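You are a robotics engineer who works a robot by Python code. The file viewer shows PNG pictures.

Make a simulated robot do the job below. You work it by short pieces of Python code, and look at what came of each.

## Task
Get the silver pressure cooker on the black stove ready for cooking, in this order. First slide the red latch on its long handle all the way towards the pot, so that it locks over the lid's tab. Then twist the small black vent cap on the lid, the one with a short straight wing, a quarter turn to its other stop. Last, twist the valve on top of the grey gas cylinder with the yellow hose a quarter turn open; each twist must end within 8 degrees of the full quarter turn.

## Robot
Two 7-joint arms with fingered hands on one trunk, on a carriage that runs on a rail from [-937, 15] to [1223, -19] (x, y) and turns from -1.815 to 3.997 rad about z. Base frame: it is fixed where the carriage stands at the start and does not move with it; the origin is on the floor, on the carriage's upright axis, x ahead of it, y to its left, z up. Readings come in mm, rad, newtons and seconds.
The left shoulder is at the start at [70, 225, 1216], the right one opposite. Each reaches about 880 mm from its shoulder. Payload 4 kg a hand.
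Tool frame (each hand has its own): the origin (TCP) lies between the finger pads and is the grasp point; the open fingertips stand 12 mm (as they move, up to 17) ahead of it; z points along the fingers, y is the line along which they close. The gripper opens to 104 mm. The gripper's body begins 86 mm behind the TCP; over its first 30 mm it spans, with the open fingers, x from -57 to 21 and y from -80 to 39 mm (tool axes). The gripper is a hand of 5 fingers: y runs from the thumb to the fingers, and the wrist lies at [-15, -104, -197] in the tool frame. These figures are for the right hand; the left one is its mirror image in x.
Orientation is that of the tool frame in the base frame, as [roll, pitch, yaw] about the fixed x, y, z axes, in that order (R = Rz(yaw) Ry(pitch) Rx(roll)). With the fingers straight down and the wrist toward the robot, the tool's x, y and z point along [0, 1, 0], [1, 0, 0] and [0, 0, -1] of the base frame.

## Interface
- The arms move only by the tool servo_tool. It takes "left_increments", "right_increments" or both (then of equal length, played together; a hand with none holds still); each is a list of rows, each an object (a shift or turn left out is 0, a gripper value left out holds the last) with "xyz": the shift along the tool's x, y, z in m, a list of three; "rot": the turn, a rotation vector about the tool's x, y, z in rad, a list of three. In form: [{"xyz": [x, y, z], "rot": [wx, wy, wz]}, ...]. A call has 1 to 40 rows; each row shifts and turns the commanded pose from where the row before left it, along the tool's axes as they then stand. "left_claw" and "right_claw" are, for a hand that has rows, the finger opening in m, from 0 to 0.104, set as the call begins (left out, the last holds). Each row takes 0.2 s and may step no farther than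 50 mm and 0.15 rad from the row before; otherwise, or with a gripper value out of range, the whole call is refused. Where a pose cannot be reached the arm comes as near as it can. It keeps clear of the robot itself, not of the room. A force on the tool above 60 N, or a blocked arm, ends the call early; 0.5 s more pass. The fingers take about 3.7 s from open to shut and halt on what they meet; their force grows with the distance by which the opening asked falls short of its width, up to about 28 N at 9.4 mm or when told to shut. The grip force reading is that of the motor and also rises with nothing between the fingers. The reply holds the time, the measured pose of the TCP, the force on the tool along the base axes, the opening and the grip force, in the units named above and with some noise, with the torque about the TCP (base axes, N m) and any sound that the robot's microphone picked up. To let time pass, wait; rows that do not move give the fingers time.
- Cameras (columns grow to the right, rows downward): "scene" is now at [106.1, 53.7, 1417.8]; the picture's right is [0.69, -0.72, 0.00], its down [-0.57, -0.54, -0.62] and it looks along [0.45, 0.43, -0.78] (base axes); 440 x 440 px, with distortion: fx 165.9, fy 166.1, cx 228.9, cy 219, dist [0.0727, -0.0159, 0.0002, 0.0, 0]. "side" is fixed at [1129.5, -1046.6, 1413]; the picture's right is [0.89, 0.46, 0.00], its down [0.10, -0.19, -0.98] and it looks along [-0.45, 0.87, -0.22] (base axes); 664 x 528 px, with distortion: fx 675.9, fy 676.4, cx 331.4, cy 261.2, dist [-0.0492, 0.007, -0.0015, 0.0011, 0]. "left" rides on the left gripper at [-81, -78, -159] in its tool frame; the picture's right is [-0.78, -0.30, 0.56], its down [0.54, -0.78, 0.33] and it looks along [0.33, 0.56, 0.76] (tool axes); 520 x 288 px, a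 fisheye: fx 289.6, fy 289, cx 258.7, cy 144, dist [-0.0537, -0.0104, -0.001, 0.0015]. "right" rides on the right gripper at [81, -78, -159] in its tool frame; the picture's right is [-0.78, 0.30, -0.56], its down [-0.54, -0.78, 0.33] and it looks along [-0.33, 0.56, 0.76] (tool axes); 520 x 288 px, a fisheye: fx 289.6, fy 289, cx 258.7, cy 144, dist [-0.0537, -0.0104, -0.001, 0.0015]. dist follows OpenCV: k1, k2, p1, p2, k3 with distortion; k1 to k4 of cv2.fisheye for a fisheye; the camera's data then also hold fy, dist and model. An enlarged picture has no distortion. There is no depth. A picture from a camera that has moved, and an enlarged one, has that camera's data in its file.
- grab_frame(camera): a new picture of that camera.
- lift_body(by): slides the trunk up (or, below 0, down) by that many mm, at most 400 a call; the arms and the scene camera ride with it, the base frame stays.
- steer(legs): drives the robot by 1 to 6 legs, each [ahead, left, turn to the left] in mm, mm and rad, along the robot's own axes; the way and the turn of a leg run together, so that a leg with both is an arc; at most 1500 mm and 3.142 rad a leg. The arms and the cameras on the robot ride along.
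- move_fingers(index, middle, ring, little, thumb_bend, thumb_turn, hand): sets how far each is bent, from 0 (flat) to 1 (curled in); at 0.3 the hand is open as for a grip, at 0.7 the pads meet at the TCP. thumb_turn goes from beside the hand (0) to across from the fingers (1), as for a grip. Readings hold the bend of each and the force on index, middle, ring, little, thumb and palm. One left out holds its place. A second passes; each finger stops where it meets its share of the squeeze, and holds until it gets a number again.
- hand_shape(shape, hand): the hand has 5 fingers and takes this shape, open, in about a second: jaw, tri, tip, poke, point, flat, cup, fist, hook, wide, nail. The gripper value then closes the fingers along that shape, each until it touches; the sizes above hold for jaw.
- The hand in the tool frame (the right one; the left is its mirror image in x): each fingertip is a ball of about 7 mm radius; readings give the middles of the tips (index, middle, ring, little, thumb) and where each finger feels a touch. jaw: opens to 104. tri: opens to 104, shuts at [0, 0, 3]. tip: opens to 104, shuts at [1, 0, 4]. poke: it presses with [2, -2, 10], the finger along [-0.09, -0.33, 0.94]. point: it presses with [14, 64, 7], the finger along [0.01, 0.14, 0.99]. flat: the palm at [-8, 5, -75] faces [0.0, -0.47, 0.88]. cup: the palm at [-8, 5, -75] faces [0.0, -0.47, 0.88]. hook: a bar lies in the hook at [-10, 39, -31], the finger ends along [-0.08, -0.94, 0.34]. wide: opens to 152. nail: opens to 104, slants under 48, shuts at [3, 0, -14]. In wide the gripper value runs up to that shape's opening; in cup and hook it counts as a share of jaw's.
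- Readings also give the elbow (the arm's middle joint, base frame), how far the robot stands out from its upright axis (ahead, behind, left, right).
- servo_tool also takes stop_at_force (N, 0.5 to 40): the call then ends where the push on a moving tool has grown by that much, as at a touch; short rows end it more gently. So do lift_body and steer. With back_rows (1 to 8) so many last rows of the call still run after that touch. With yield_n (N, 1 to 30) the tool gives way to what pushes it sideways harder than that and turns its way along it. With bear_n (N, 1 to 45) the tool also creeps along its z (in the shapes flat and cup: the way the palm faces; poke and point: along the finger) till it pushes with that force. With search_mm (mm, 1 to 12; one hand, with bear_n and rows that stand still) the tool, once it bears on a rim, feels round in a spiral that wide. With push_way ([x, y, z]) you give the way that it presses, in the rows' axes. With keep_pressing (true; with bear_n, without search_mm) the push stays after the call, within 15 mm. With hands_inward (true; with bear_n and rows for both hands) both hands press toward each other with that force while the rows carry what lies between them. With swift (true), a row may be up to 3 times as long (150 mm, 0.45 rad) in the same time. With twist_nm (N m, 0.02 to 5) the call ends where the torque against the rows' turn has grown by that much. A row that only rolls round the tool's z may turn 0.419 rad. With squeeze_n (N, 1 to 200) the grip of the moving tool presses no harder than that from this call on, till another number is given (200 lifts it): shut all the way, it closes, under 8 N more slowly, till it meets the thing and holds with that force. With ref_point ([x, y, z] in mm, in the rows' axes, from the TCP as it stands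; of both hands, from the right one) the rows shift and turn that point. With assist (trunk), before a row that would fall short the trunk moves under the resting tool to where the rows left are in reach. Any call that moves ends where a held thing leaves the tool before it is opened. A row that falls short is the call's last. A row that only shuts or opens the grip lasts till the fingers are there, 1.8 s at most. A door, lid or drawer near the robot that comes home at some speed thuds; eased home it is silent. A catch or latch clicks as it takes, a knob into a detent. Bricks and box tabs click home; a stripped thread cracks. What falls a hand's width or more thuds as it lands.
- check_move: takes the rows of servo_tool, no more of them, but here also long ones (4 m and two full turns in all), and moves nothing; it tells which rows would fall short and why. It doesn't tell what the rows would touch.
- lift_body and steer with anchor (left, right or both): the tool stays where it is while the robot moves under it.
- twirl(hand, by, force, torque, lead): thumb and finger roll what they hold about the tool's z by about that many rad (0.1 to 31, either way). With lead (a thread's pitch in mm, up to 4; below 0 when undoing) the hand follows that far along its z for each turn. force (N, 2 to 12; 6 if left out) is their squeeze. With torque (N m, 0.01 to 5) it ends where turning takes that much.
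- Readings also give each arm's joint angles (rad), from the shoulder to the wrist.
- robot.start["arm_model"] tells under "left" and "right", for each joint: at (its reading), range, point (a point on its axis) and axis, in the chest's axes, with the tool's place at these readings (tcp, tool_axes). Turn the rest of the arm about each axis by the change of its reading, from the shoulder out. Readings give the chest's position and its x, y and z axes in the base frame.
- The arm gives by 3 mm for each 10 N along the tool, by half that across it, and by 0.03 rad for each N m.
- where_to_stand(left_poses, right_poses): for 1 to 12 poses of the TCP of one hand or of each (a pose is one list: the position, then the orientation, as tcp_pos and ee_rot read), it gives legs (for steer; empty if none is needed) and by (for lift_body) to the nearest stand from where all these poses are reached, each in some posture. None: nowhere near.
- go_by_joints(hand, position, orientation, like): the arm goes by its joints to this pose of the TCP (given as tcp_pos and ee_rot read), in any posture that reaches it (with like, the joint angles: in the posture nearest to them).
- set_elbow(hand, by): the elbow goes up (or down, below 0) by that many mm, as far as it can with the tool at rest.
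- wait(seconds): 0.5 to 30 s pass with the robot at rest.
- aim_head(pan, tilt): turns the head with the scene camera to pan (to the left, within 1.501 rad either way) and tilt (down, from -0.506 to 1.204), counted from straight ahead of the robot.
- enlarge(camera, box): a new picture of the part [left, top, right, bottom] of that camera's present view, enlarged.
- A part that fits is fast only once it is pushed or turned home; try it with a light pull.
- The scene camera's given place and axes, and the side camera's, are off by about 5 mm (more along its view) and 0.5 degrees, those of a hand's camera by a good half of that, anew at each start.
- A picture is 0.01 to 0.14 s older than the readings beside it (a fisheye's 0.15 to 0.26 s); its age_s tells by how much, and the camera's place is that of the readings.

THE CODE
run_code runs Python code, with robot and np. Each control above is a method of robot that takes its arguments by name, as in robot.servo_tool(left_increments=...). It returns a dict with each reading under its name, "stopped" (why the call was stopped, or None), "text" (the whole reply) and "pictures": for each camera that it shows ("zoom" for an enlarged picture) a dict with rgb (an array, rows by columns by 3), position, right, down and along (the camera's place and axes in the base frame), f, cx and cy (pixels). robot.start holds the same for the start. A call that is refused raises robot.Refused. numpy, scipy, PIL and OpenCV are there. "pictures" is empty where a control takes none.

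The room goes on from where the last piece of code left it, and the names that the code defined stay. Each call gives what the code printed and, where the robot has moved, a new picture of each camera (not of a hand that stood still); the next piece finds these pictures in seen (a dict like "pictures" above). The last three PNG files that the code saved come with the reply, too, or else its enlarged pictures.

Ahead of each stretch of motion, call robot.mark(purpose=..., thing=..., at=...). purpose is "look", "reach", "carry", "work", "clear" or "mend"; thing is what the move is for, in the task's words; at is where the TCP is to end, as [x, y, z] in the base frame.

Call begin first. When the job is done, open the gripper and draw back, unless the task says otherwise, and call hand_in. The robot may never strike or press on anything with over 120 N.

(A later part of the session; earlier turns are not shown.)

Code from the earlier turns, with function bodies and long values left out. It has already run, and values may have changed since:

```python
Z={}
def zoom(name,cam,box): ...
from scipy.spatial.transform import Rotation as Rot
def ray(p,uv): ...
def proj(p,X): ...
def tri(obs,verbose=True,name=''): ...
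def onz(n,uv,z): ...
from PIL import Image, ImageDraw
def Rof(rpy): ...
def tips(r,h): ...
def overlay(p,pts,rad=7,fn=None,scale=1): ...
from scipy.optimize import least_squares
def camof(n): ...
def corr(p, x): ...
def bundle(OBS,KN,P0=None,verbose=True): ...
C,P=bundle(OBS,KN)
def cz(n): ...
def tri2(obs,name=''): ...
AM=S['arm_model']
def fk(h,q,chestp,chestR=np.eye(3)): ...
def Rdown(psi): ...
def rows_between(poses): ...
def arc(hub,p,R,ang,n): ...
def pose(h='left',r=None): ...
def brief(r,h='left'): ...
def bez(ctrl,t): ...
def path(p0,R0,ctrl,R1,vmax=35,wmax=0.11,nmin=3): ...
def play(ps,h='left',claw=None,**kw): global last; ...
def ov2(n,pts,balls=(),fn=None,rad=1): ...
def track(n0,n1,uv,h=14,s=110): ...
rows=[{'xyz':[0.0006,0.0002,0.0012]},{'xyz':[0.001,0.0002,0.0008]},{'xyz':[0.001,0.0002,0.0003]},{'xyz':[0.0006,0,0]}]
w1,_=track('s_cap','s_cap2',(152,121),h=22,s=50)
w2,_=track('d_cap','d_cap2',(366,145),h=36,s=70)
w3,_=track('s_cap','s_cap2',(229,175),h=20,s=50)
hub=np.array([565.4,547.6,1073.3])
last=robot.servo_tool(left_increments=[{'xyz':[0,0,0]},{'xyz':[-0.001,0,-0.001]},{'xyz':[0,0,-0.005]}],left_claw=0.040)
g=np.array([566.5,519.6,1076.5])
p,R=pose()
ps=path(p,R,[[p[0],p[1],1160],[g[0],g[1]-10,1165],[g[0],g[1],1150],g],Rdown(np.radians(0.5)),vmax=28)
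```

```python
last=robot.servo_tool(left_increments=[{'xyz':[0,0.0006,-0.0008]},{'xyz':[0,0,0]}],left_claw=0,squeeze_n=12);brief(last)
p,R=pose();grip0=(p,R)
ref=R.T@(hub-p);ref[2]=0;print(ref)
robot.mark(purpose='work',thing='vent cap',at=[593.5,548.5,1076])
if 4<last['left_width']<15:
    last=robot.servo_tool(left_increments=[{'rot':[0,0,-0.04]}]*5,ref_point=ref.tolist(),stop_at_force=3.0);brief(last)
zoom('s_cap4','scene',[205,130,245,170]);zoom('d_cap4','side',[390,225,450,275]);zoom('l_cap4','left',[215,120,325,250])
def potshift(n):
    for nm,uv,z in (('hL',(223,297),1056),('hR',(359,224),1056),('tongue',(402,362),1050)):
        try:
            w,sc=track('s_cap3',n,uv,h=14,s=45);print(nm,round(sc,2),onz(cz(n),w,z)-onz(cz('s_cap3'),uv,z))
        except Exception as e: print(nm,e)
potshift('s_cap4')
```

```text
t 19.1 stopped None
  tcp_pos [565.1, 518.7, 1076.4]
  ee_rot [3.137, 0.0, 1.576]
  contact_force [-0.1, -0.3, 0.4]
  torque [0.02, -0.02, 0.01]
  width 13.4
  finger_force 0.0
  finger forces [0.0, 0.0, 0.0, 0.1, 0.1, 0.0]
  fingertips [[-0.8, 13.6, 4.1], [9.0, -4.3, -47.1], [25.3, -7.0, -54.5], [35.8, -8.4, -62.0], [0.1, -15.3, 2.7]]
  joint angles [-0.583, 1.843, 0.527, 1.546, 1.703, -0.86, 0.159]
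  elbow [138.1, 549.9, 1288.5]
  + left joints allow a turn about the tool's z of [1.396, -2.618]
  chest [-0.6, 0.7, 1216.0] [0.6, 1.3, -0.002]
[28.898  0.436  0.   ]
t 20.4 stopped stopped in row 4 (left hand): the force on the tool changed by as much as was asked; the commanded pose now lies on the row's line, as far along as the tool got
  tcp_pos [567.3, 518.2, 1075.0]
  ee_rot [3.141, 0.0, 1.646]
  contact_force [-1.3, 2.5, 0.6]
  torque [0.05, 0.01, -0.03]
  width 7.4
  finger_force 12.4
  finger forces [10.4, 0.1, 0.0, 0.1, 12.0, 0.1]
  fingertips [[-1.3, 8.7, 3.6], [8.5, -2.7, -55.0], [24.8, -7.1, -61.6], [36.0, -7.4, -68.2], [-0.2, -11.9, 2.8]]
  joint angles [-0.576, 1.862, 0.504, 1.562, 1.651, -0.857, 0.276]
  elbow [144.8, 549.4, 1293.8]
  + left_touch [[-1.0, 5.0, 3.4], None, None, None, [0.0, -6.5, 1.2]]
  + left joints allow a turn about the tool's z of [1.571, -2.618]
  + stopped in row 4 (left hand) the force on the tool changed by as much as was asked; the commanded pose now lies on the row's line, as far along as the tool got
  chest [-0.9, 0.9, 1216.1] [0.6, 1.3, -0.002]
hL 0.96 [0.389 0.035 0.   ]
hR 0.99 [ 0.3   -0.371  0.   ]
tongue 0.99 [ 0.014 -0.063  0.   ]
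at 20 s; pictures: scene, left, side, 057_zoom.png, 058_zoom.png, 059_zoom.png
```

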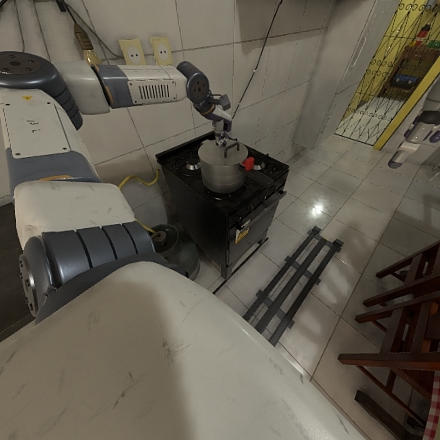

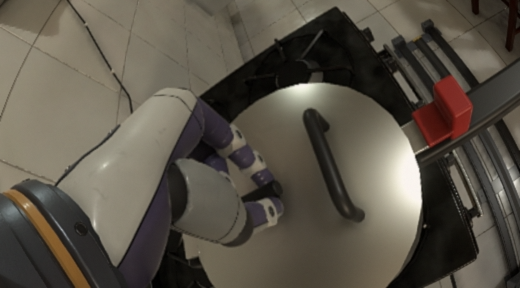

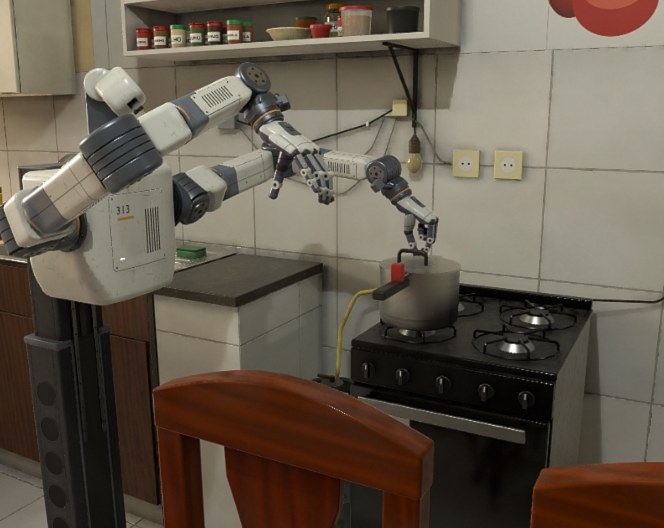

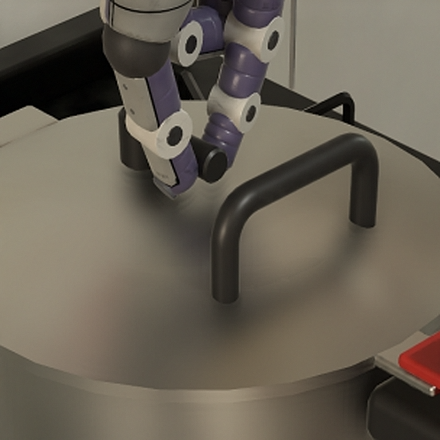

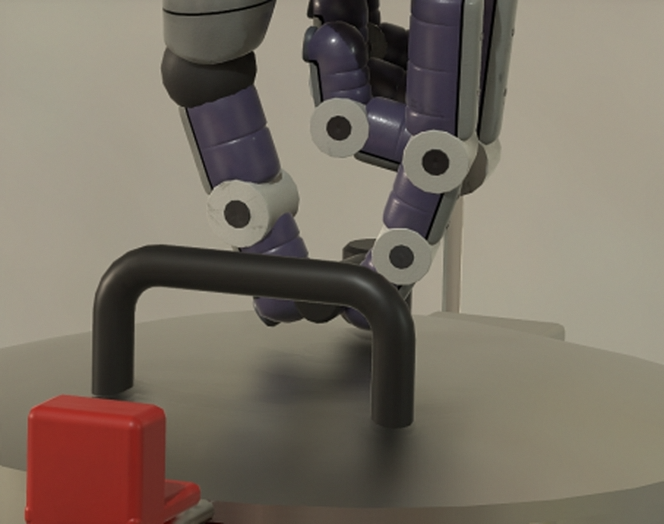

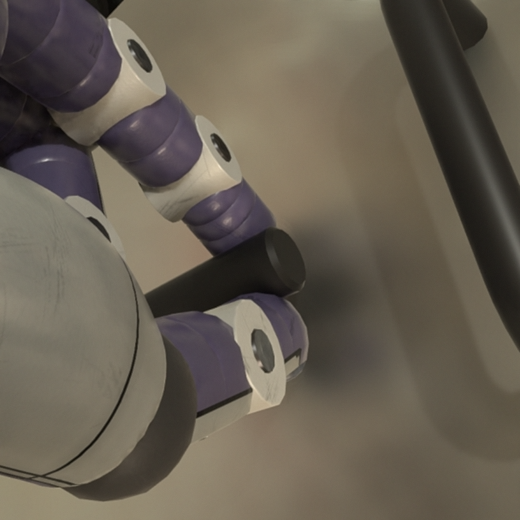

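```python
hub=hub+[0.8,-0.2,0]
p,R=pose();ref=R.T@(hub-p);ref[2]=0;print(ref)
robot.mark(purpose='work',thing='vent cap',at=[537,548,1076])
last=robot.servo_tool(left_increments=[{'xyz':[0.00015,0,0],'rot':[0,0,0.05]}]*6,ref_point=ref.tolist(),stop_at_force=5.5);brief(last)
zoom('s_cap5','scene',[205,130,245,170]);zoom('d_cap5','side',[390,225,450,275]);zoom('l_cap5','left',[215,120,325,250])
potshift('s_cap5')
```

```text
[29.2    1.096  0.   ]
t 22.2 stopped None
  tcp_pos [560.1, 518.9, 1075.8]
  ee_rot [3.139, -0.001, 1.344]
  contact_force [0.5, -0.6, -0.2]
  torque [-0.03, 0.04, -0.01]
  width 7.4
  finger_force 11.6
  finger forces [11.3, 0.0, 0.1, 0.0, 10.9, 0.1]
  fingertips [[-1.3, 8.7, 3.6], [8.6, -1.6, -58.2], [24.8, -5.4, -64.1], [36.8, -6.4, -69.9], [-0.8, -11.0, 2.9]]
  joint angles [-0.635, 1.822, 0.588, 1.473, 1.918, -0.894, -0.237]
  elbow [138.2, 549.2, 1281.7]
  + left_touch [[-1.0, 4.9, 2.6], None, None, None, [-2.3, -6.6, 1.8]]
  + left joints allow a turn about the tool's z of [1.222, -2.967]
  chest [-0.3, 0.7, 1216.0] [0.6, 1.3, -0.002]
hL 0.97 [ 0.367 -0.005  0.   ]
hR 0.99 [ 0.278 -0.428  0.   ]
tongue 0.99 [ 0.026 -0.217  0.   ]
at 22 s; pictures: scene, left, side, 062_zoom.png, 063_zoom.png, 064_zoom.png
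```

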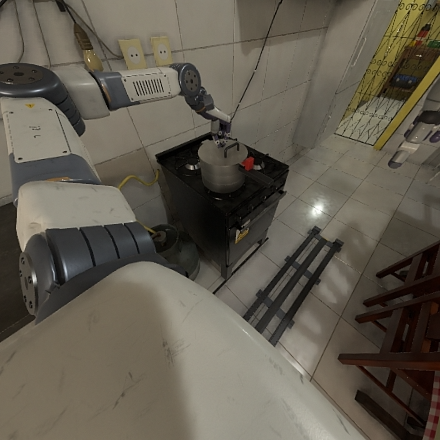

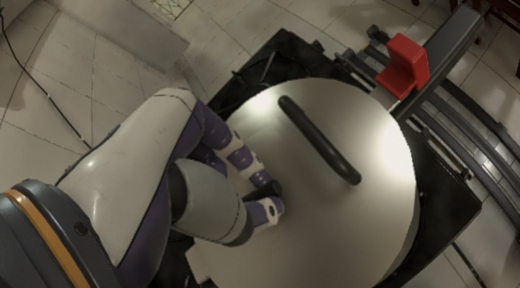

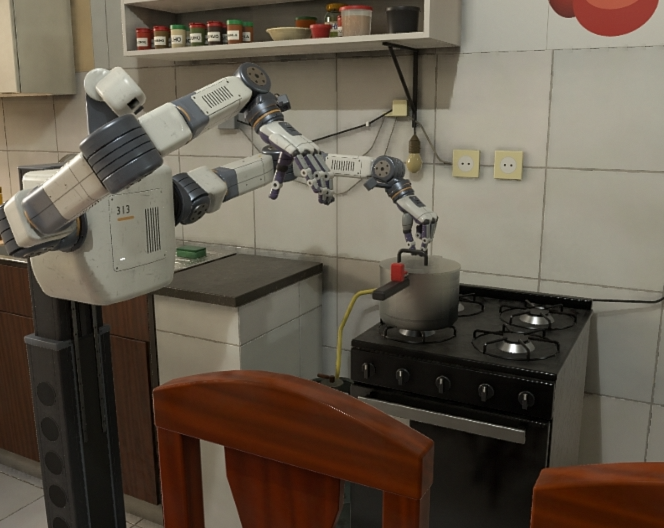

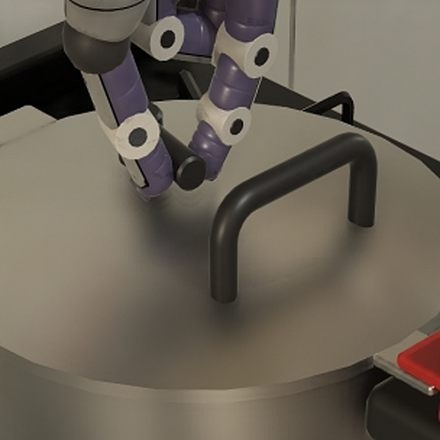

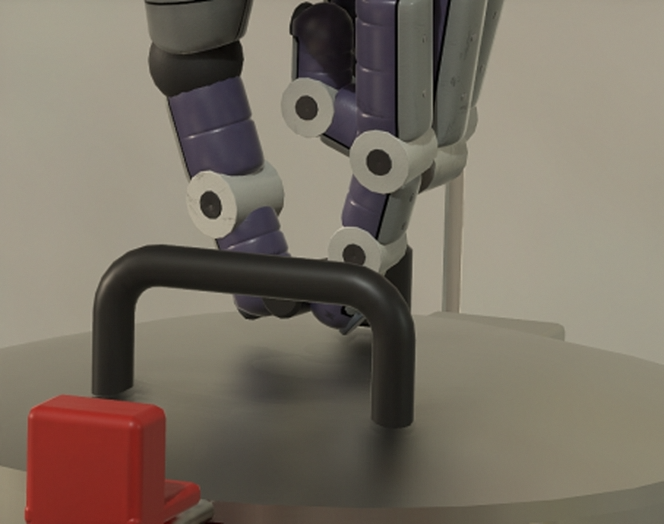

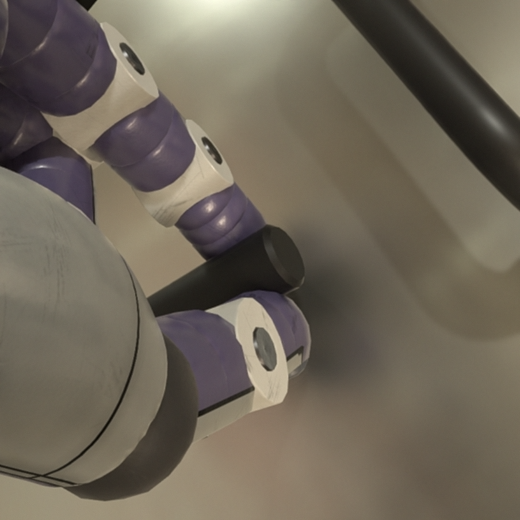

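```python
we=onz(cz('s_cap5'),(191,173),1073.3);print(we,np.degrees(np.arctan2(*(we-hub)[1::-1])))
p,R=pose();ref=R.T@(hub-p);print(ref)
ps=[(p,R)]+arc(hub,p,R,-1.45,14)
print(robot.check_move(left_increments=rows_between(ps))['text'])
```

```text
[ 556.842  511.533 1073.3  ] -104.6223738933859
[29.139 -0.471  2.528]
left hand would fall short: row 14 (row 14: joint 1, 5 at its end (1 is at the shoulder); short by 3.0 mm and 0.052 rad; another posture of the arm reaches the last pose; with assist the robot looks for a place from which the rows are in reach)
left fingertips at the last pose, as now bent (base frame): [[534.0, 542.0, 1071.0], [544.0, 552.0, 1133.0], [561.0, 553.0, 1140.0], [573.0, 553.0, 1145.0], [536.0, 563.0, 1072.0]]
at 22 s; pictures: scene, side
```

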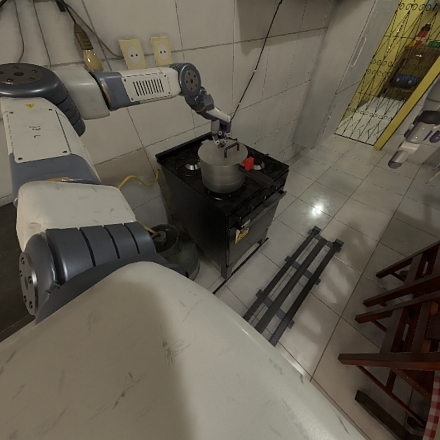

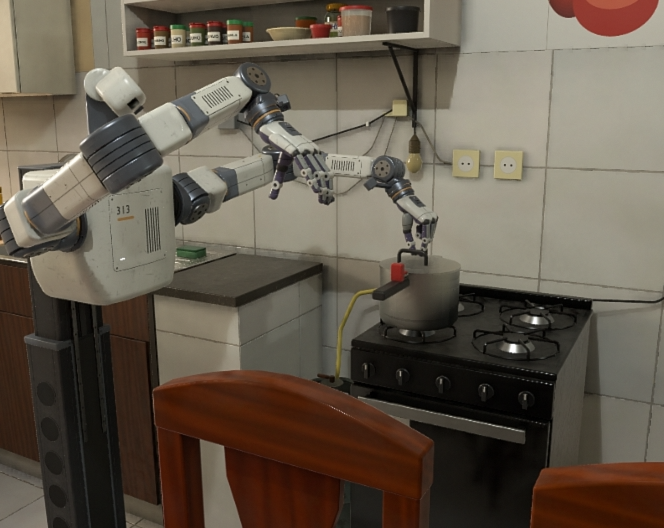

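```python
def arc2(hub,p,R,steps,k):
    out=[(p,R)]
    for a in np.cumsum(steps):
        out.append((hub+Rot.from_rotvec([0,0,a]).apply(p-hub),Rot.from_rotvec([0,0,a*k]).as_matrix()@R))
    return out
ps=arc2(hub,p,R,-np.array([0.08]+[0.12]*9+[0.07,0.05,0.04,0.03,0.03]),0.88)
print(robot.check_move(left_increments=rows_between(ps))['text'][:200])
play(ps,stop_at_force=3.8)
zoom('s_cap6','scene',[205,130,245,170]);zoom('d_cap6','side',[390,225,450,275]);zoom('l_cap6','left',[215,120,325,250])
potshift('s_cap6')
```

```text
every row is in reach
left fingertips at the last pose, as now bent (base frame): [[535.0, 540.0, 1071.0], [543.0, 552.0, 1133.0], [559.0, 557.0, 1140.0], [571.0, 560.0, 1145.0], [533.0, 561.0, 1072.0
t 25.5 stopped None
  tcp_pos [536.3, 547.9, 1074.8]
  ee_rot [3.135, 0.002, 0.128]
  contact_force [0.8, -1.5, 0.5]
  torque [0.0, 0.0, -0.04]
  width 7.1
  finger_force 12.0
  finger forces [11.7, 0.1, 0.1, 0.1, 10.6, 0.1]
  fingertips [[-1.2, 10.2, 3.8], [8.6, -1.6, -58.2], [24.8, -5.4, -64.1], [36.8, -6.4, -69.9], [0.8, -10.6, 3.4]]
  joint angles [-1.171, 2.14, 0.857, 0.653, 2.615, -1.717, -1.845]
  elbow [256.0, 501.0, 1278.7]
  + left_touch [[-1.0, 5.4, 3.6], None, None, None, [0.3, -5.6, 1.6]]
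  + left joints allow a turn about the tool's z of [0.0, -4.363]
  chest [-0.2, 0.3, 1216.1] [0.6, 1.3, -0.002]
hL 0.94 [0.153 0.239 0.   ]
hR 0.99 [0.043 0.173 0.   ]
tongue 0.98 [0.088 0.181 0.   ]
at 26 s; pictures: scene, left, side, 070_zoom.png, 071_zoom.png, 072_zoom.png
```

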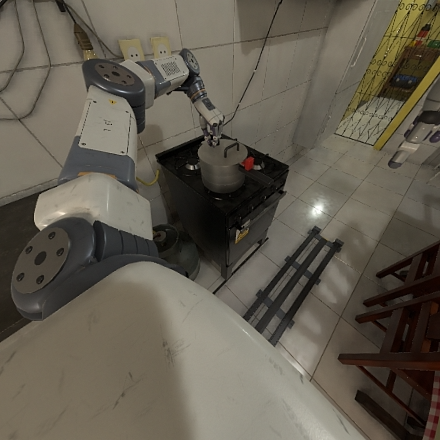

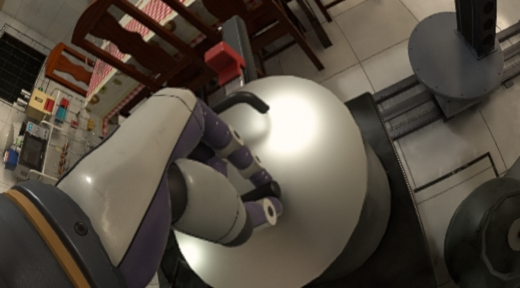

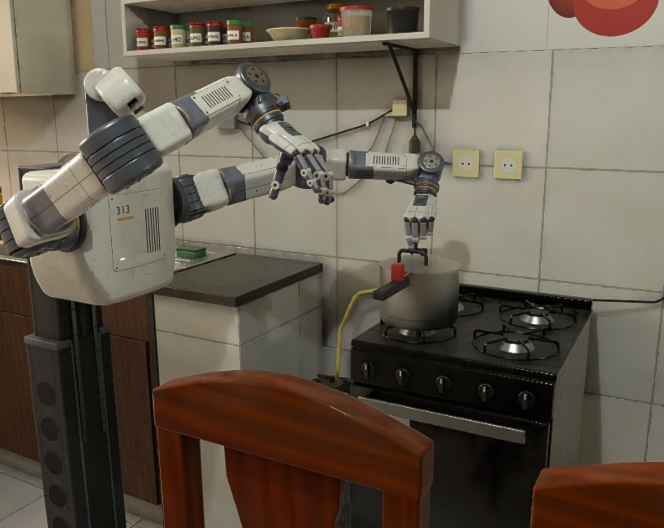

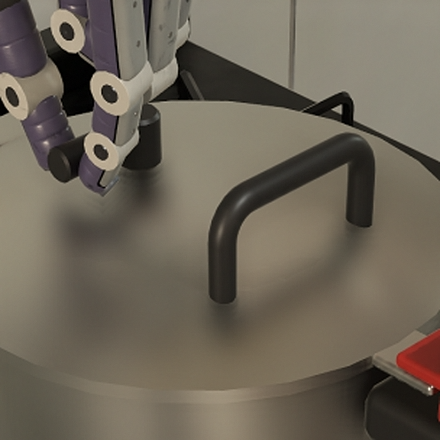

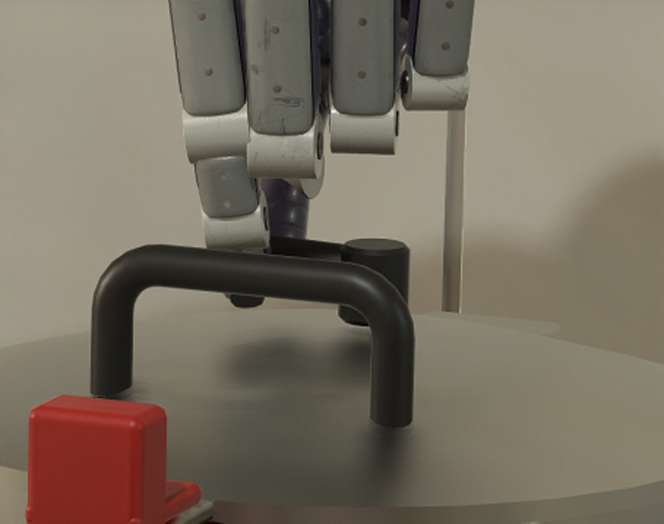

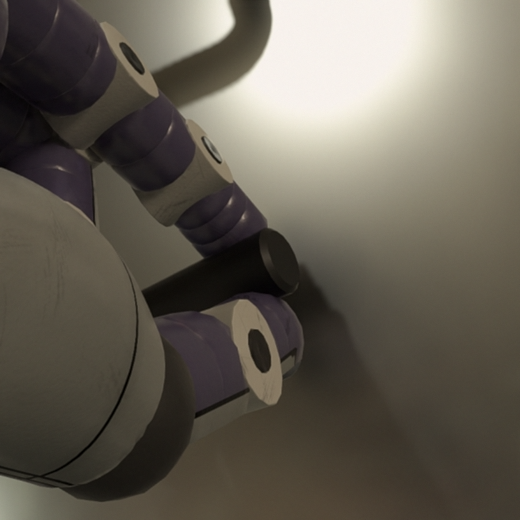

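```python
w2,sc=track('d_cap3','d_cap6',(380,250),h=24,s=50);print(w2-[380,250],sc)
h6=onz(cz('s_cap6'),(138,115),1079.4)
for z in (1073.3,):
    we=onz(cz('s_cap6'),(60,165),z);print(h6,we,np.linalg.norm((we-h6)[:2]),np.degrees(np.arctan2(*(we-h6)[1::-1])))
tri2([('s_cap6',(60,165)),('l_cap6',(283,261))],'wing end')
tri2([('s_cap3',(213,168)),('l_cap3',(291,253))],'wing end before')
zoom('l_gas6','left',[430,160,520,288]);zoom('s_gas6','scene',[135,212,185,262]);zoom('d_gas6','side',[305,355,355,405])
```

```text
[0.751 0.01 ] 0.9876936078071594
[ 564.797  546.658 1079.4  ] [ 528.032  549.24  1073.3  ] 36.855506480711384 175.98139909366918
wing end [ 525.9  547.2 1074.6] [0.4, 0.0]
wing end before [ 562.5  506.7 1075. ] [0.2, 0.0]
at 26 s; pictures: 074_zoom.png, 075_zoom.png, 076_zoom.png
```

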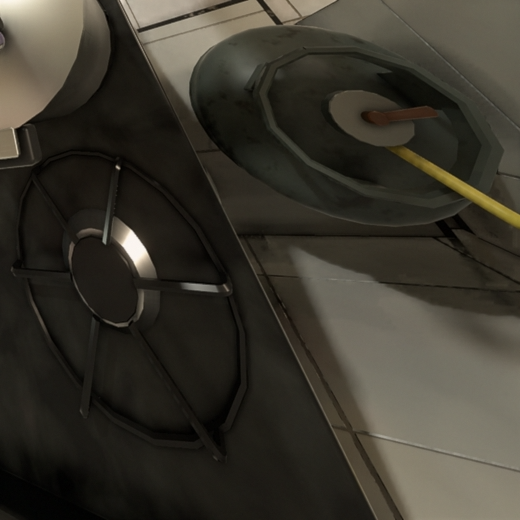

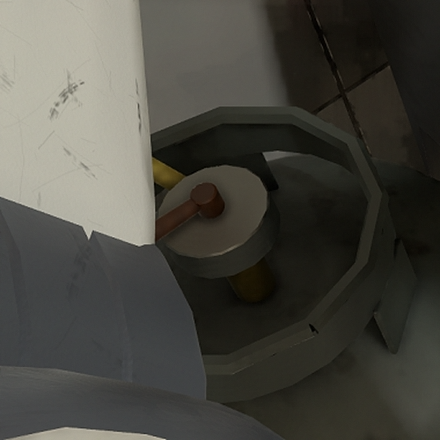

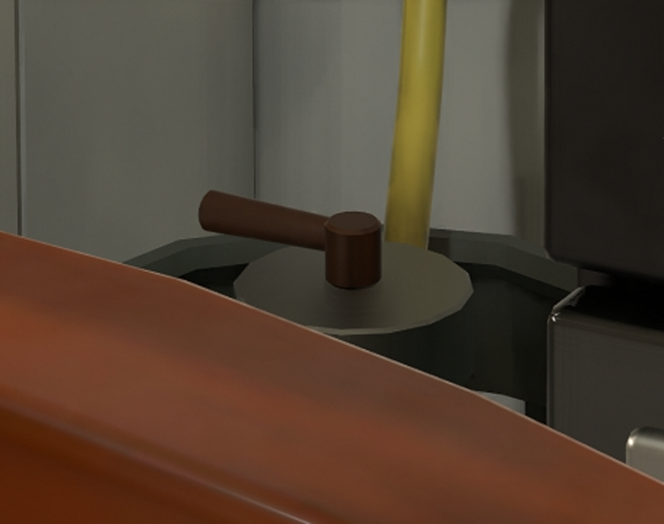

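```python
zoom('l_gas7','left',[495,215,520,255])
Image.fromarray(np.clip((Z['l_gas7']['rgb']/255.)**0.6*255,0,255).astype(np.uint8)).save('a.png')
gh=tri2([('s_gas6',(204,194)),('d_gas6',(352,220)),('l_gas6',(378,117))],'gas hub')
gw=tri2([('s_gas',(166,245)),('d_gas6',(206,210)),('l_gas6',(438,113))],'gas wing')
gd=tri2([('s_gas6',(213,212)),('d_gas6',(353,285)),('l_gas6',(372,118))],'disc')
for z in (580,590,600):
    for n,uvs in (('s_gas6',[(222,107),(283,107),(338,127),(372,165),(389,220),(379,280),(344,333),(290,365),(230,378)]),('l_gas6',[(281,55),(333,44),(400,62),(462,103),(486,150),(465,190),(410,203),(340,187),(278,141),(256,92)])):
        rim=np.array([onz(cz(n),uv,z) for uv in uvs])
        A=np.c_[2*rim[:,:2],np.ones(len(rim))];s=np.linalg.lstsq(A,(rim[:,:2]**2).sum(1),rcond=None)[0];print(z,n,s[:2],np.sqrt(s[2]+s[0]**2+s[1]**2))
lim=np.array(AM['left']['range'])
def ik(p,R,q0,chest,w=0.02):
    def f(q):
        a,B,_=fk('left',q,chest);return np.r_[(a-p)/100,Rot.from_matrix(R.T@B).as_rotvec()*3,w*(q-q0)]
    s=least_squares(f,np.clip(q0,lim[:,0]+1e-3,lim[:,1]-1e-3),bounds=(lim[:,0],lim[:,1]))
    return s.x,np.linalg.norm(s.fun[:6])
BOX={'counter':([-1000,472,0],[33,1000,900]),'stove':([444,335,0],[930,930,900]),'pot':([462,415,900],[670,640,1060])}
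def clear(pts):
    P_=np.concatenate([np.linspace(a,b,8) for a,b in zip(pts[:-1],pts[1:])])
    return {k:round(float(np.linalg.norm(np.maximum(0,np.maximum(np.array(lo)-P_,P_-np.array(hi))),axis=1).min())) for k,(lo,hi) in BOX.items()}
```

```text
gas hub [225.5 696.8 615.8] [2.9, 3.2, 1.4]
gas wing [174.9 701.7 610.4] [0.3, 2.6, 0.2]
disc [224.  699.4 593.7] [1.6, 3.3, 0.9]
580 s_gas6 [217.081 687.009] 108.86641416365131
580 l_gas6 [236.134 693.867] 100.8084346846985
590 s_gas6 [215.838 679.419] 107.55527418046879
590 l_gas6 [239.375 692.674] 99.26641825851205
600 s_gas6 [214.594 671.829] 106.24413419728201
600 l_gas6 [242.615 691.48 ] 97.72440183232824
at 26 s; pictures: a.png
```

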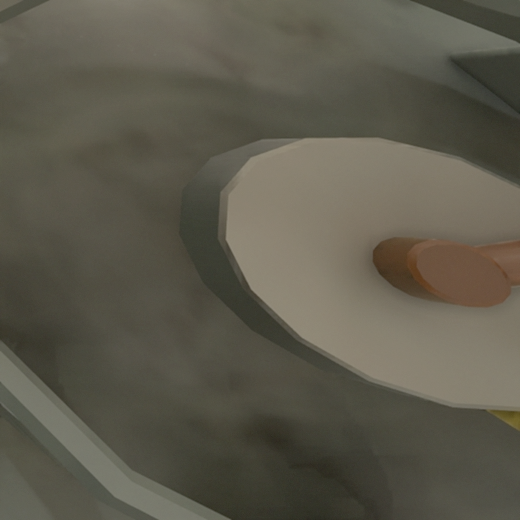

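```python
Z['sN']=robot.grab_frame(camera='scene')['pictures']['scene']
def yellow(p,box):
    im=p['rgb'].astype(int);m=(im[...,0]-im[...,2]>35)&(im[...,1]-im[...,2]>30)&(abs(im[...,0]-im[...,1])<35)
    vv,uu=np.nonzero(m);k=(uu>box[0])&(uu<box[2])&(vv>box[1])&(vv<box[3]);return np.c_[uu[k],vv[k]]
ys=yellow(Z['sF'],[110,165,162,236]);rs=[ray(cz('sF'),u) for u in ys]
for uv in [(337.5,372),(338,360),(339,345),(341,328),(347,312),(354,297),(368,291)]:
    o,d=ray(cz('dF'),uv)
    ds=[abs((o2-o)@np.cross(d,d2))/np.linalg.norm(np.cross(d,d2)) for o2,d2 in rs]
    idx=np.argsort(ds)[:3]
    print(uv,[(tuple(ys[i]),tri([(cz('dF'),uv),(cz('sF'),ys[i])],False).round(0).tolist()) for i in idx])
gh=np.array([225,698,613.]);gg=gh+[-38,2,0]
qa=np.array([-0.585,1.843,0.525,1.548,1.703,-0.859,0.159])
for bx in (0,120,200):
  for cz_ in (1216,1150,1080):
    ch=np.array([bx,0,cz_]);q=qa.copy();out=[]
    seq=[(np.array([480,560,1130.]),Rdown(0)),(np.array([380,620,1100.]),Rdown(.5)),(np.array([280,680,1000.]),Rdown(1.0)),(np.array([200,700,850.]),Rdown(1.4)),(gg+[0,0,100],Rdown(np.pi/2)),(gg,Rdown(np.pi/2))]
    seq+=arc(gh,gg,Rdown(np.pi/2),np.pi/2,3)
    print('stand',bx,cz_)
    for i,(p_,R_) in enumerate(seq):
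        for _ in range(3): q,e=ik(p_,R_,q,ch)
        pts=fk('left',q,ch)[2]
        if i in(2,5,8): print('  ',round(e,3),q.round(2),pts[3].round(0),clear(pts[1:]))
```

```text
(337.5, 372) [((np.int64(152), np.int64(230)), [214.0, 755.0, 609.0]), ((np.int64(151), np.int64(230)), [210.0, 762.0, 606.0]), ((np.int64(150), np.int64(230)), [207.0, 769.0, 603.0])]
(338, 360) [((np.int64(142), np.int64(225)), [191.0, 808.0, 630.0]), ((np.int64(143), np.int64(225)), [194.0, 801.0, 633.0]), ((np.int64(145), np.int64(226)), [199.0, 785.0, 636.0])]
(339, 345) [((np.int64(132), np.int64(219)), [171.0, 853.0, 663.0]), ((np.int64(133), np.int64(219)), [175.0, 846.0, 666.0]), ((np.int64(134), np.int64(219)), [178.0, 840.0, 669.0])]
(341, 328) [((np.int64(124), np.int64(211)), [165.0, 881.0, 714.0]), ((np.int64(125), np.int64(211)), [168.0, 874.0, 716.0]), ((np.int64(126), np.int64(211)), [172.0, 868.0, 719.0])]
(347, 312) [((np.int64(123), np.int64(202)), [186.0, 878.0, 771.0]), ((np.int64(122), np.int64(202)), [183.0, 884.0, 769.0]), ((np.int64(121), np.int64(202)), [180.0, 890.0, 766.0])]
(354, 297) [((np.int64(118), np.int64(191)), [199.0, 907.0, 818.0]), ((np.int64(119), np.int64(191)), [202.0, 901.0, 820.0]), ((np.int64(120), np.int64(191)), [205.0, 895.0, 822.0])]
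(368, 291) [((np.int64(145), np.int64(183)), [303.0, 789.0, 879.0]), ((np.int64(146), np.int64(183)), [305.0, 783.0, 881.0]), ((np.int64(144), np.int64(183)), [300.0, 795.0, 877.0])]
stand 0 1216
   0.0 [-0.61  0.84  1.17  1.96  0.74 -1.58  0.55] [ -45.  491. 1037.] {'counter': 137, 'stove': 332, 'pot': 251}
   0.0 [-0.34  0.38  0.75  1.25 -0.03 -0.85  1.  ] [-20. 362. 918.] {'counter': 23, 'stove': 272, 'pot': 304}
   0.0 [ 0.32  0.48  0.93  0.65 -0.52 -1.59  2.22] [173. 396. 940.] {'counter': 164, 'stove': 117, 'pot': 162}
stand 0 1150
   0.0 [-0.46  0.93  1.24  1.95  0.74 -1.8   0.48] [ -6. 510. 979.] {'counter': 79, 'stove': 332, 'pot': 251}
   0.0 [-0.38  0.34  0.86  1.49  0.02 -1.04  0.89] [-35. 354. 853.] {'counter': 20, 'stove': 272, 'pot': 304}
   0.0 [ 0.28  0.4   0.99  1.   -0.59 -1.81  2.06] [165. 373. 858.] {'counter': 165, 'stove': 117, 'pot': 162}
stand 0 1080
   0.0 [ 0.81  2.33 -0.99  1.9   1.55 -0.94  0.88] [ -84.  483. 1241.] {'counter': 285, 'stove': 332, 'pot': 251}
   0.0 [ 0.97  1.75 -2.08  1.68  0.48 -0.74  2.41] [  30.  563. 1096.] {'counter': 85, 'stove': 272, 'pot': 304}
   0.0 [ 1.06  1.43 -1.93  1.23  1.66 -1.37  2.93] [ 124.  559. 1042.] {'counter': 162, 'stove': 117, 'pot': 162}
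stand 120 1216
   0.0 [-0.7   0.59  1.48  2.05  0.84 -1.62  0.27] [  17.  430. 1007.] {'counter': 115, 'stove': 332, 'pot': 251}
   0.0 [-0.36  0.18  1.17  1.3   0.12 -0.74  0.49] [ 80. 303. 903.] {'counter': 92, 'stove': 272, 'pot': 304}
   0.0 [ 0.22  0.31  1.4   0.99 -0.8  -1.5   1.88] [262. 346. 906.] {'counter': 252, 'stove': 117, 'pot': 162}
stand 120 1150
   0.0 [-0.55  0.73  1.59  2.04  0.82 -1.88  0.22] [ 63. 467. 946.] {'counter': 55, 'stove': 332, 'pot': 251}
   0.0 [-0.35  0.13  1.27  1.53  0.14 -0.95  0.39] [ 81. 289. 834.] {'counter': 94, 'stove': 272, 'pot': 304}
   0.0 [ 0.25  0.26  1.42  1.26 -0.85 -1.65  1.71] [273. 330. 837.] {'counter': 261, 'stove': 117, 'pot': 162}
stand 120 1080
   0.0 [-0.8   0.88  1.79  1.99  1.01 -1.91  0.34] [ 43. 500. 943.] {'counter': 44, 'stove': 327, 'pot': 251}
   0.0 [-0.54  0.2   1.2   1.73  0.24 -1.12  0.56] [ 27. 310. 793.] {'counter': 63, 'stove': 272, 'pot': 304}
   0.0 [ 0.1   0.3   1.24  1.46 -0.65 -1.93  1.7 ] [228. 344. 763.] {'counter': 225, 'stove': 117, 'pot': 162}
stand 200 1216
   0.0 [-0.73  0.46  1.67  2.04  0.93 -1.64  0.07] [ 71. 393. 997.] {'counter': 131, 'stove': 332, 'pot': 251}
   0.0 [-0.36  0.13  1.41  1.25  0.31 -0.7   0.12] [154. 289. 902.] {'counter': 129, 'stove': 272, 'pot': 295}
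   0.0 [ 0.22  0.28  1.68  1.08 -0.92 -1.36  1.67] [338. 338. 902.] {'counter': 261, 'stove': 106, 'pot': 127}
stand 200 1150
   0.0 [-0.73  0.6   1.81  2.03  0.98 -1.83  0.1 ] [ 86. 434. 953.] {'counter': 84, 'stove': 302, 'pot': 251}
   0.0 [-0.39  0.1   1.46  1.49  0.31 -0.9   0.14] [144. 277. 838.] {'counter': 125, 'stove': 270, 'pot': 283}
   0.0 [ 0.21  0.24  1.62  1.33 -0.87 -1.54  1.54] [338. 325. 832.] {'counter': 261, 'stove': 106, 'pot': 150}
stand 200 1080
   0.0 [-0.98  0.71  1.99  1.97  1.15 -1.85  0.22] [ 62. 461. 950.] {'counter': 59, 'stove': 271, 'pot': 251}
   0.0 [-0.56  0.12  1.39  1.69  0.38 -1.05  0.32] [ 95. 285. 794.] {'counter': 100, 'stove': 264, 'pot': 271}
   0.0 [ 0.05  0.26  1.44  1.54 -0.68 -1.83  1.53] [289. 331. 757.] {'counter': 261, 'stove': 117, 'pot': 162}
at 26 s; pictures: none, as the robot has not moved
```

```python
def pathpsi(p0,psi0,ctrl,psi1,vmax=40,wmax=0.13,n=None,turn_end=1.0,turn_start=0.0):
    ctrl=[p0]+list(ctrl)
    ts=np.linspace(0,1,400);pts=np.array([bez(ctrl,t) for t in ts])
    L=np.r_[0,np.cumsum(np.linalg.norm(np.diff(pts,axis=0),axis=1))]
    def trap(u,a=0.15):
        u=np.clip(u,0,1);v=1/(1-a)
        return np.where(u<a,v*u*u/(2*a),np.where(u>1-a,1-v*(1-u)**2/(2*a),v*(u-a/2)))
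    n=n or int(np.ceil(1.18*max(L[-1]/vmax,abs(psi1-psi0)/wmax/(turn_end-turn_start))))
    u=np.linspace(0,1,n+1)
    return [(bez(ctrl,np.interp(a*L[-1],L,ts)),Rdown(psi0+(psi1-psi0)*b)) for a,b in zip(trap(u),trap((u-turn_start)/(turn_end-turn_start)))]
p,R=pose();psi=np.arctan2(R[1,1],R[0,1]);print(np.degrees(psi))
for psg,k in ((90,1),(83,0.85),(78,0.75)):
    ps=pathpsi(p,psi,[[p[0],p[1],1230],[330,620,1200],[190,700,1080],[187,700,850]],np.radians(psg),n=22,turn_start=0.08)
    ps+=[(gg,Rdown(np.radians(psg)))]
    ps+=arc2(gh,*ps[-1],[0.165]*10,k)[1:]
    print(psg,len(ps),robot.check_move(left_increments=rows_between(ps))['text'])
```

```text
-82.66538474943108
90 34 every row is in reach
left fingertips at the last pose, as now bent (base frame): [[215.0, 659.0, 609.0], [227.0, 651.0, 671.0], [232.0, 634.0, 678.0], [234.0, 622.0, 683.0], [236.0, 658.0, 610.0]]
83 34 every row is in reach
left fingertips at the last pose, as now bent (base frame): [[216.0, 663.0, 609.0], [225.0, 651.0, 671.0], [223.0, 634.0, 678.0], [220.0, 622.0, 683.0], [235.0, 655.0, 610.0]]
78 34 every row is in reach
left fingertips at the last pose, as now bent (base frame): [[216.0, 665.0, 609.0], [222.0, 651.0, 671.0], [216.0, 635.0, 678.0], [211.0, 624.0, 683.0], [233.0, 652.0, 610.0]]
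at 26 s; pictures: scene, side
```

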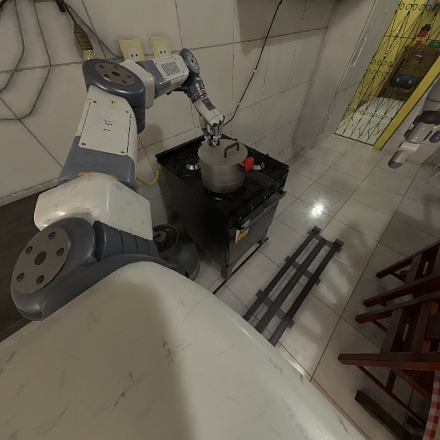

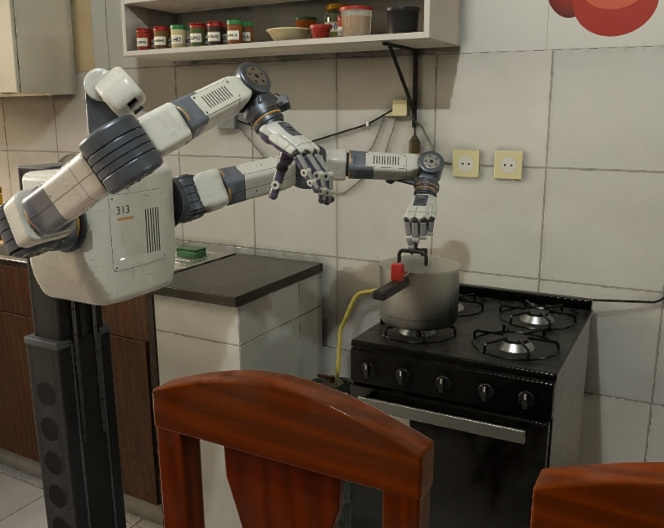

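```python
robot.mark(purpose='clear',thing='vent cap',at=[536,549,1098])
last=robot.servo_tool(left_increments=[{'xyz':[0,0,0]},{'xyz':[0,0,-0.001]},{'xyz':[0,0,-0.006]},{'xyz':[0,0,-0.016]}],left_claw=0.042);brief(last)
zoom('s_cap7','scene',[205,130,245,170]);zoom('d_cap7','side',[390,225,450,275]);zoom('l_cap7','left',[200,30,340,250])
potshift('s_cap7')
```

```text
t 27.7 stopped None
  tcp_pos [536.4, 548.5, 1099.1]
  ee_rot [3.137, 0.002, 0.13]
  contact_force [0.2, -0.2, -0.1]
  torque [-0.02, 0.01, 0.02]
  width 42.2
  finger_force 0.0
  finger forces [0.0, 0.1, 0.0, 0.0, 0.0, 0.0]
  fingertips [[0.1, 27.6, 3.3], [7.7, -4.9, -47.7], [24.8, -6.1, -54.5], [36.2, -7.6, -61.0], [0.1, -28.7, 3.4]]
  joint angles [-1.136, 2.154, 0.86, 0.623, 2.606, -1.761, -1.827]
  elbow [258.2, 502.0, 1287.9]
  + left joints allow a turn about the tool's z of [0.175, -4.363]
  chest [-0.7, 0.5, 1216.0] [0.6, 1.3, -0.002]
hL 0.95 [0.158 0.146 0.   ]
hR 1.0 [0.024 0.082 0.   ]
tongue 0.99 [0.074 0.042 0.   ]
at 28 s; pictures: scene, left, side, 084_zoom.png, 085_zoom.png, 086_zoom.png
```

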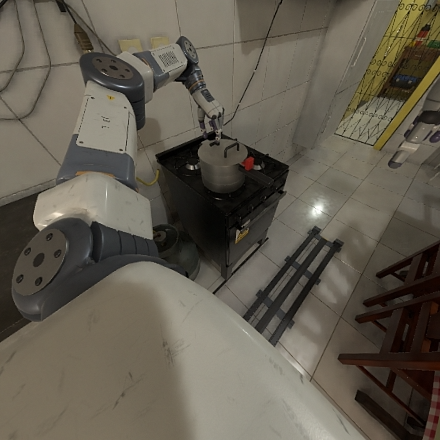

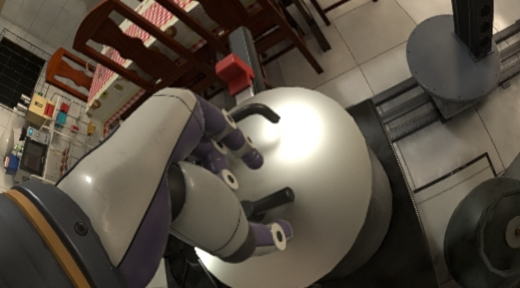

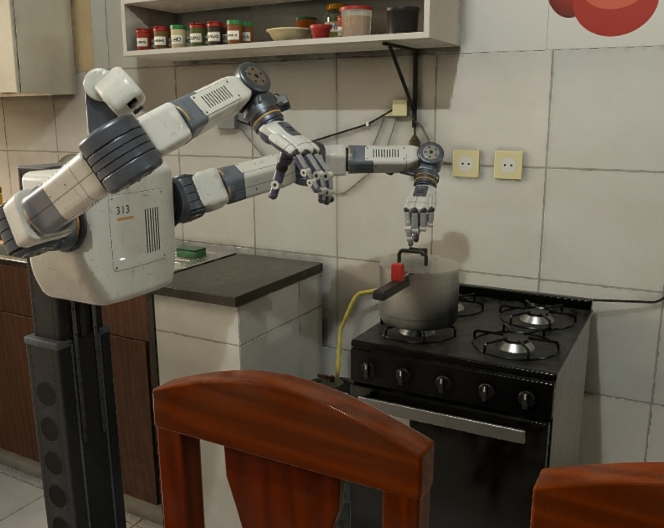

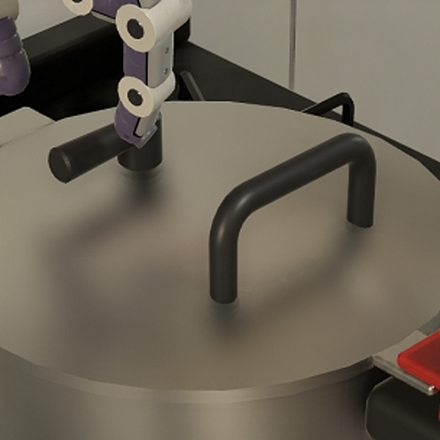

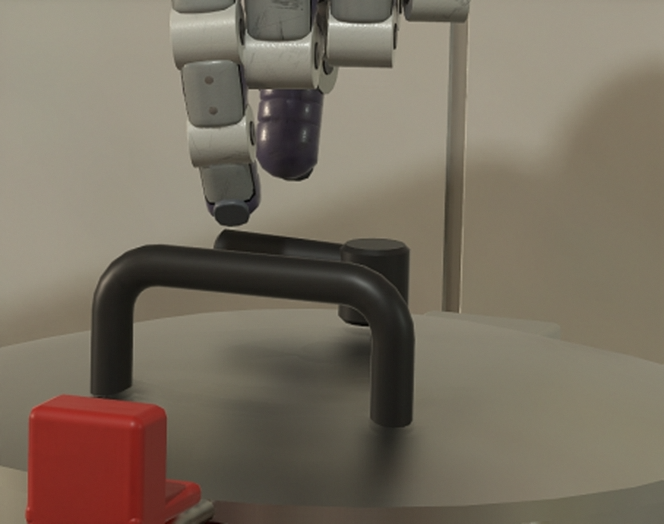

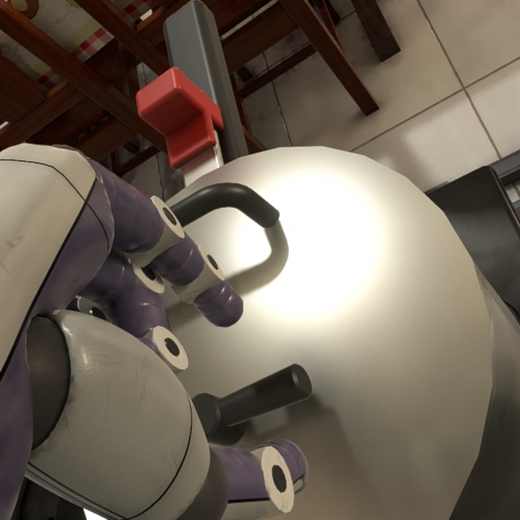

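```python
def edge_ang(n,a,b,z):
    A=onz(cz(n),a,z);B=onz(cz(n),b,z);return round(float(np.degrees(np.arctan2(*(B-A)[1::-1]))),1)
print('before',edge_ang('l_cap',(211,272),(321,194),1074),edge_ang('l_cap',(248,302),(352,238),1074),edge_ang('s_cap',(177,131),(234,157),1074))
print('after',edge_ang('l_cap7',(221,398),(295,364),1074),edge_ang('l_cap7',(246,421),(309,396),1074),edge_ang('s_cap7',(113,123),(52,148),1074))
print('pot handle before',np.degrees(np.arctan2(*(P['hend']-P['captop'])[1::-1])),'after',edge_ang('l_cap7',(236,125),(212,20),1030))
```

```text
before -89.0 -92.8 -87.6
after -178.7 179.7 175.2
pot handle before -90.94199141302697 after -91.7
at 28 s; pictures: none, as the robot has not moved
```

```python
robot.mark(purpose='reach',thing='gas cylinder valve',at=gg.tolist())
p,R=pose();psi=np.arctan2(R[1,1],R[0,1])
ps=pathpsi(p,psi,[[p[0]-10,p[1],1200],[330,620,1180],[195,700,1060],[190,700,830]],np.radians(84),turn_start=0.04,wmax=0.14)
ps[0]=(p,R)
print(len(ps),np.array([q[0] for q in ps]).round(0)[:14])
c=robot.check_move(left_increments=rows_between(ps))['text'];print(c[:200])
if c.startswith('every row'): play(ps)
pts=fk('left',last['left_joint angles'],np.array(last['chest position']))[2];print(pts.round(0),clear(pts[1:]))
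```

```text
27 [[ 536.  548. 1099.]
 [ 536.  549. 1103.]
 [ 534.  549. 1113.]
 [ 526.  551. 1128.]
 [ 508.  557. 1144.]
 [ 485.  566. 1153.]
 [ 460.  576. 1157.]
 [ 435.  586. 1156.]
 [ 410.  596. 1152.]
 [ 386.  607. 1144.]
 [ 363.  617. 1135.]
 [ 340.  627. 1123.]
 [ 319.  637. 1109.]
 [ 299.  646. 1093.]]
every row is in reach
left fingertips at the last pose, as now bent (base frame): [[192.0, 728.0, 825.0], [181.0, 697.0, 877.0], [164.0, 696.0, 884.0], [151.0, 696.0, 890.0], [186.0, 672.0, 826.0]]
t 33.1 stopped None
  tcp_pos [189.0, 700.8, 828.1]
  ee_rot [3.14, -0.001, 3.037]
  contact_force [-0.5, -0.1, -0.6]
  torque [-0.01, -0.01, 0.01]
  width 42.2
  finger_force 0.1
  finger forces [0.0, 0.0, 0.0, 0.0, 0.0, 0.1]
  fingertips [[0.1, 27.6, 3.3], [7.7, -4.9, -47.7], [24.8, -6.1, -54.5], [36.2, -7.6, -61.0], [0.1, -28.7, 3.4]]
  joint angles [-0.353, 0.368, 1.094, 1.857, 0.164, -1.421, 0.571]
  elbow [-27.9, 363.7, 919.5]
  + left joints allow a turn about the tool's z of [3.665, -3.316]
  chest [-0.5, 0.7, 1216.0] [0.6, 1.3, -0.002]
[[  70.  156. 1216.]
 [  70.  226. 1216.]
 [  37.  262. 1127.]
 [ -29.  365.  921.]
 [  30.  447.  944.]
 [ 163.  598. 1028.]
 [ 166.  631.  984.]] {'counter': 51, 'stove': 290, 'pot': 296}
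at 33 s; pictures: scene, left, side
```

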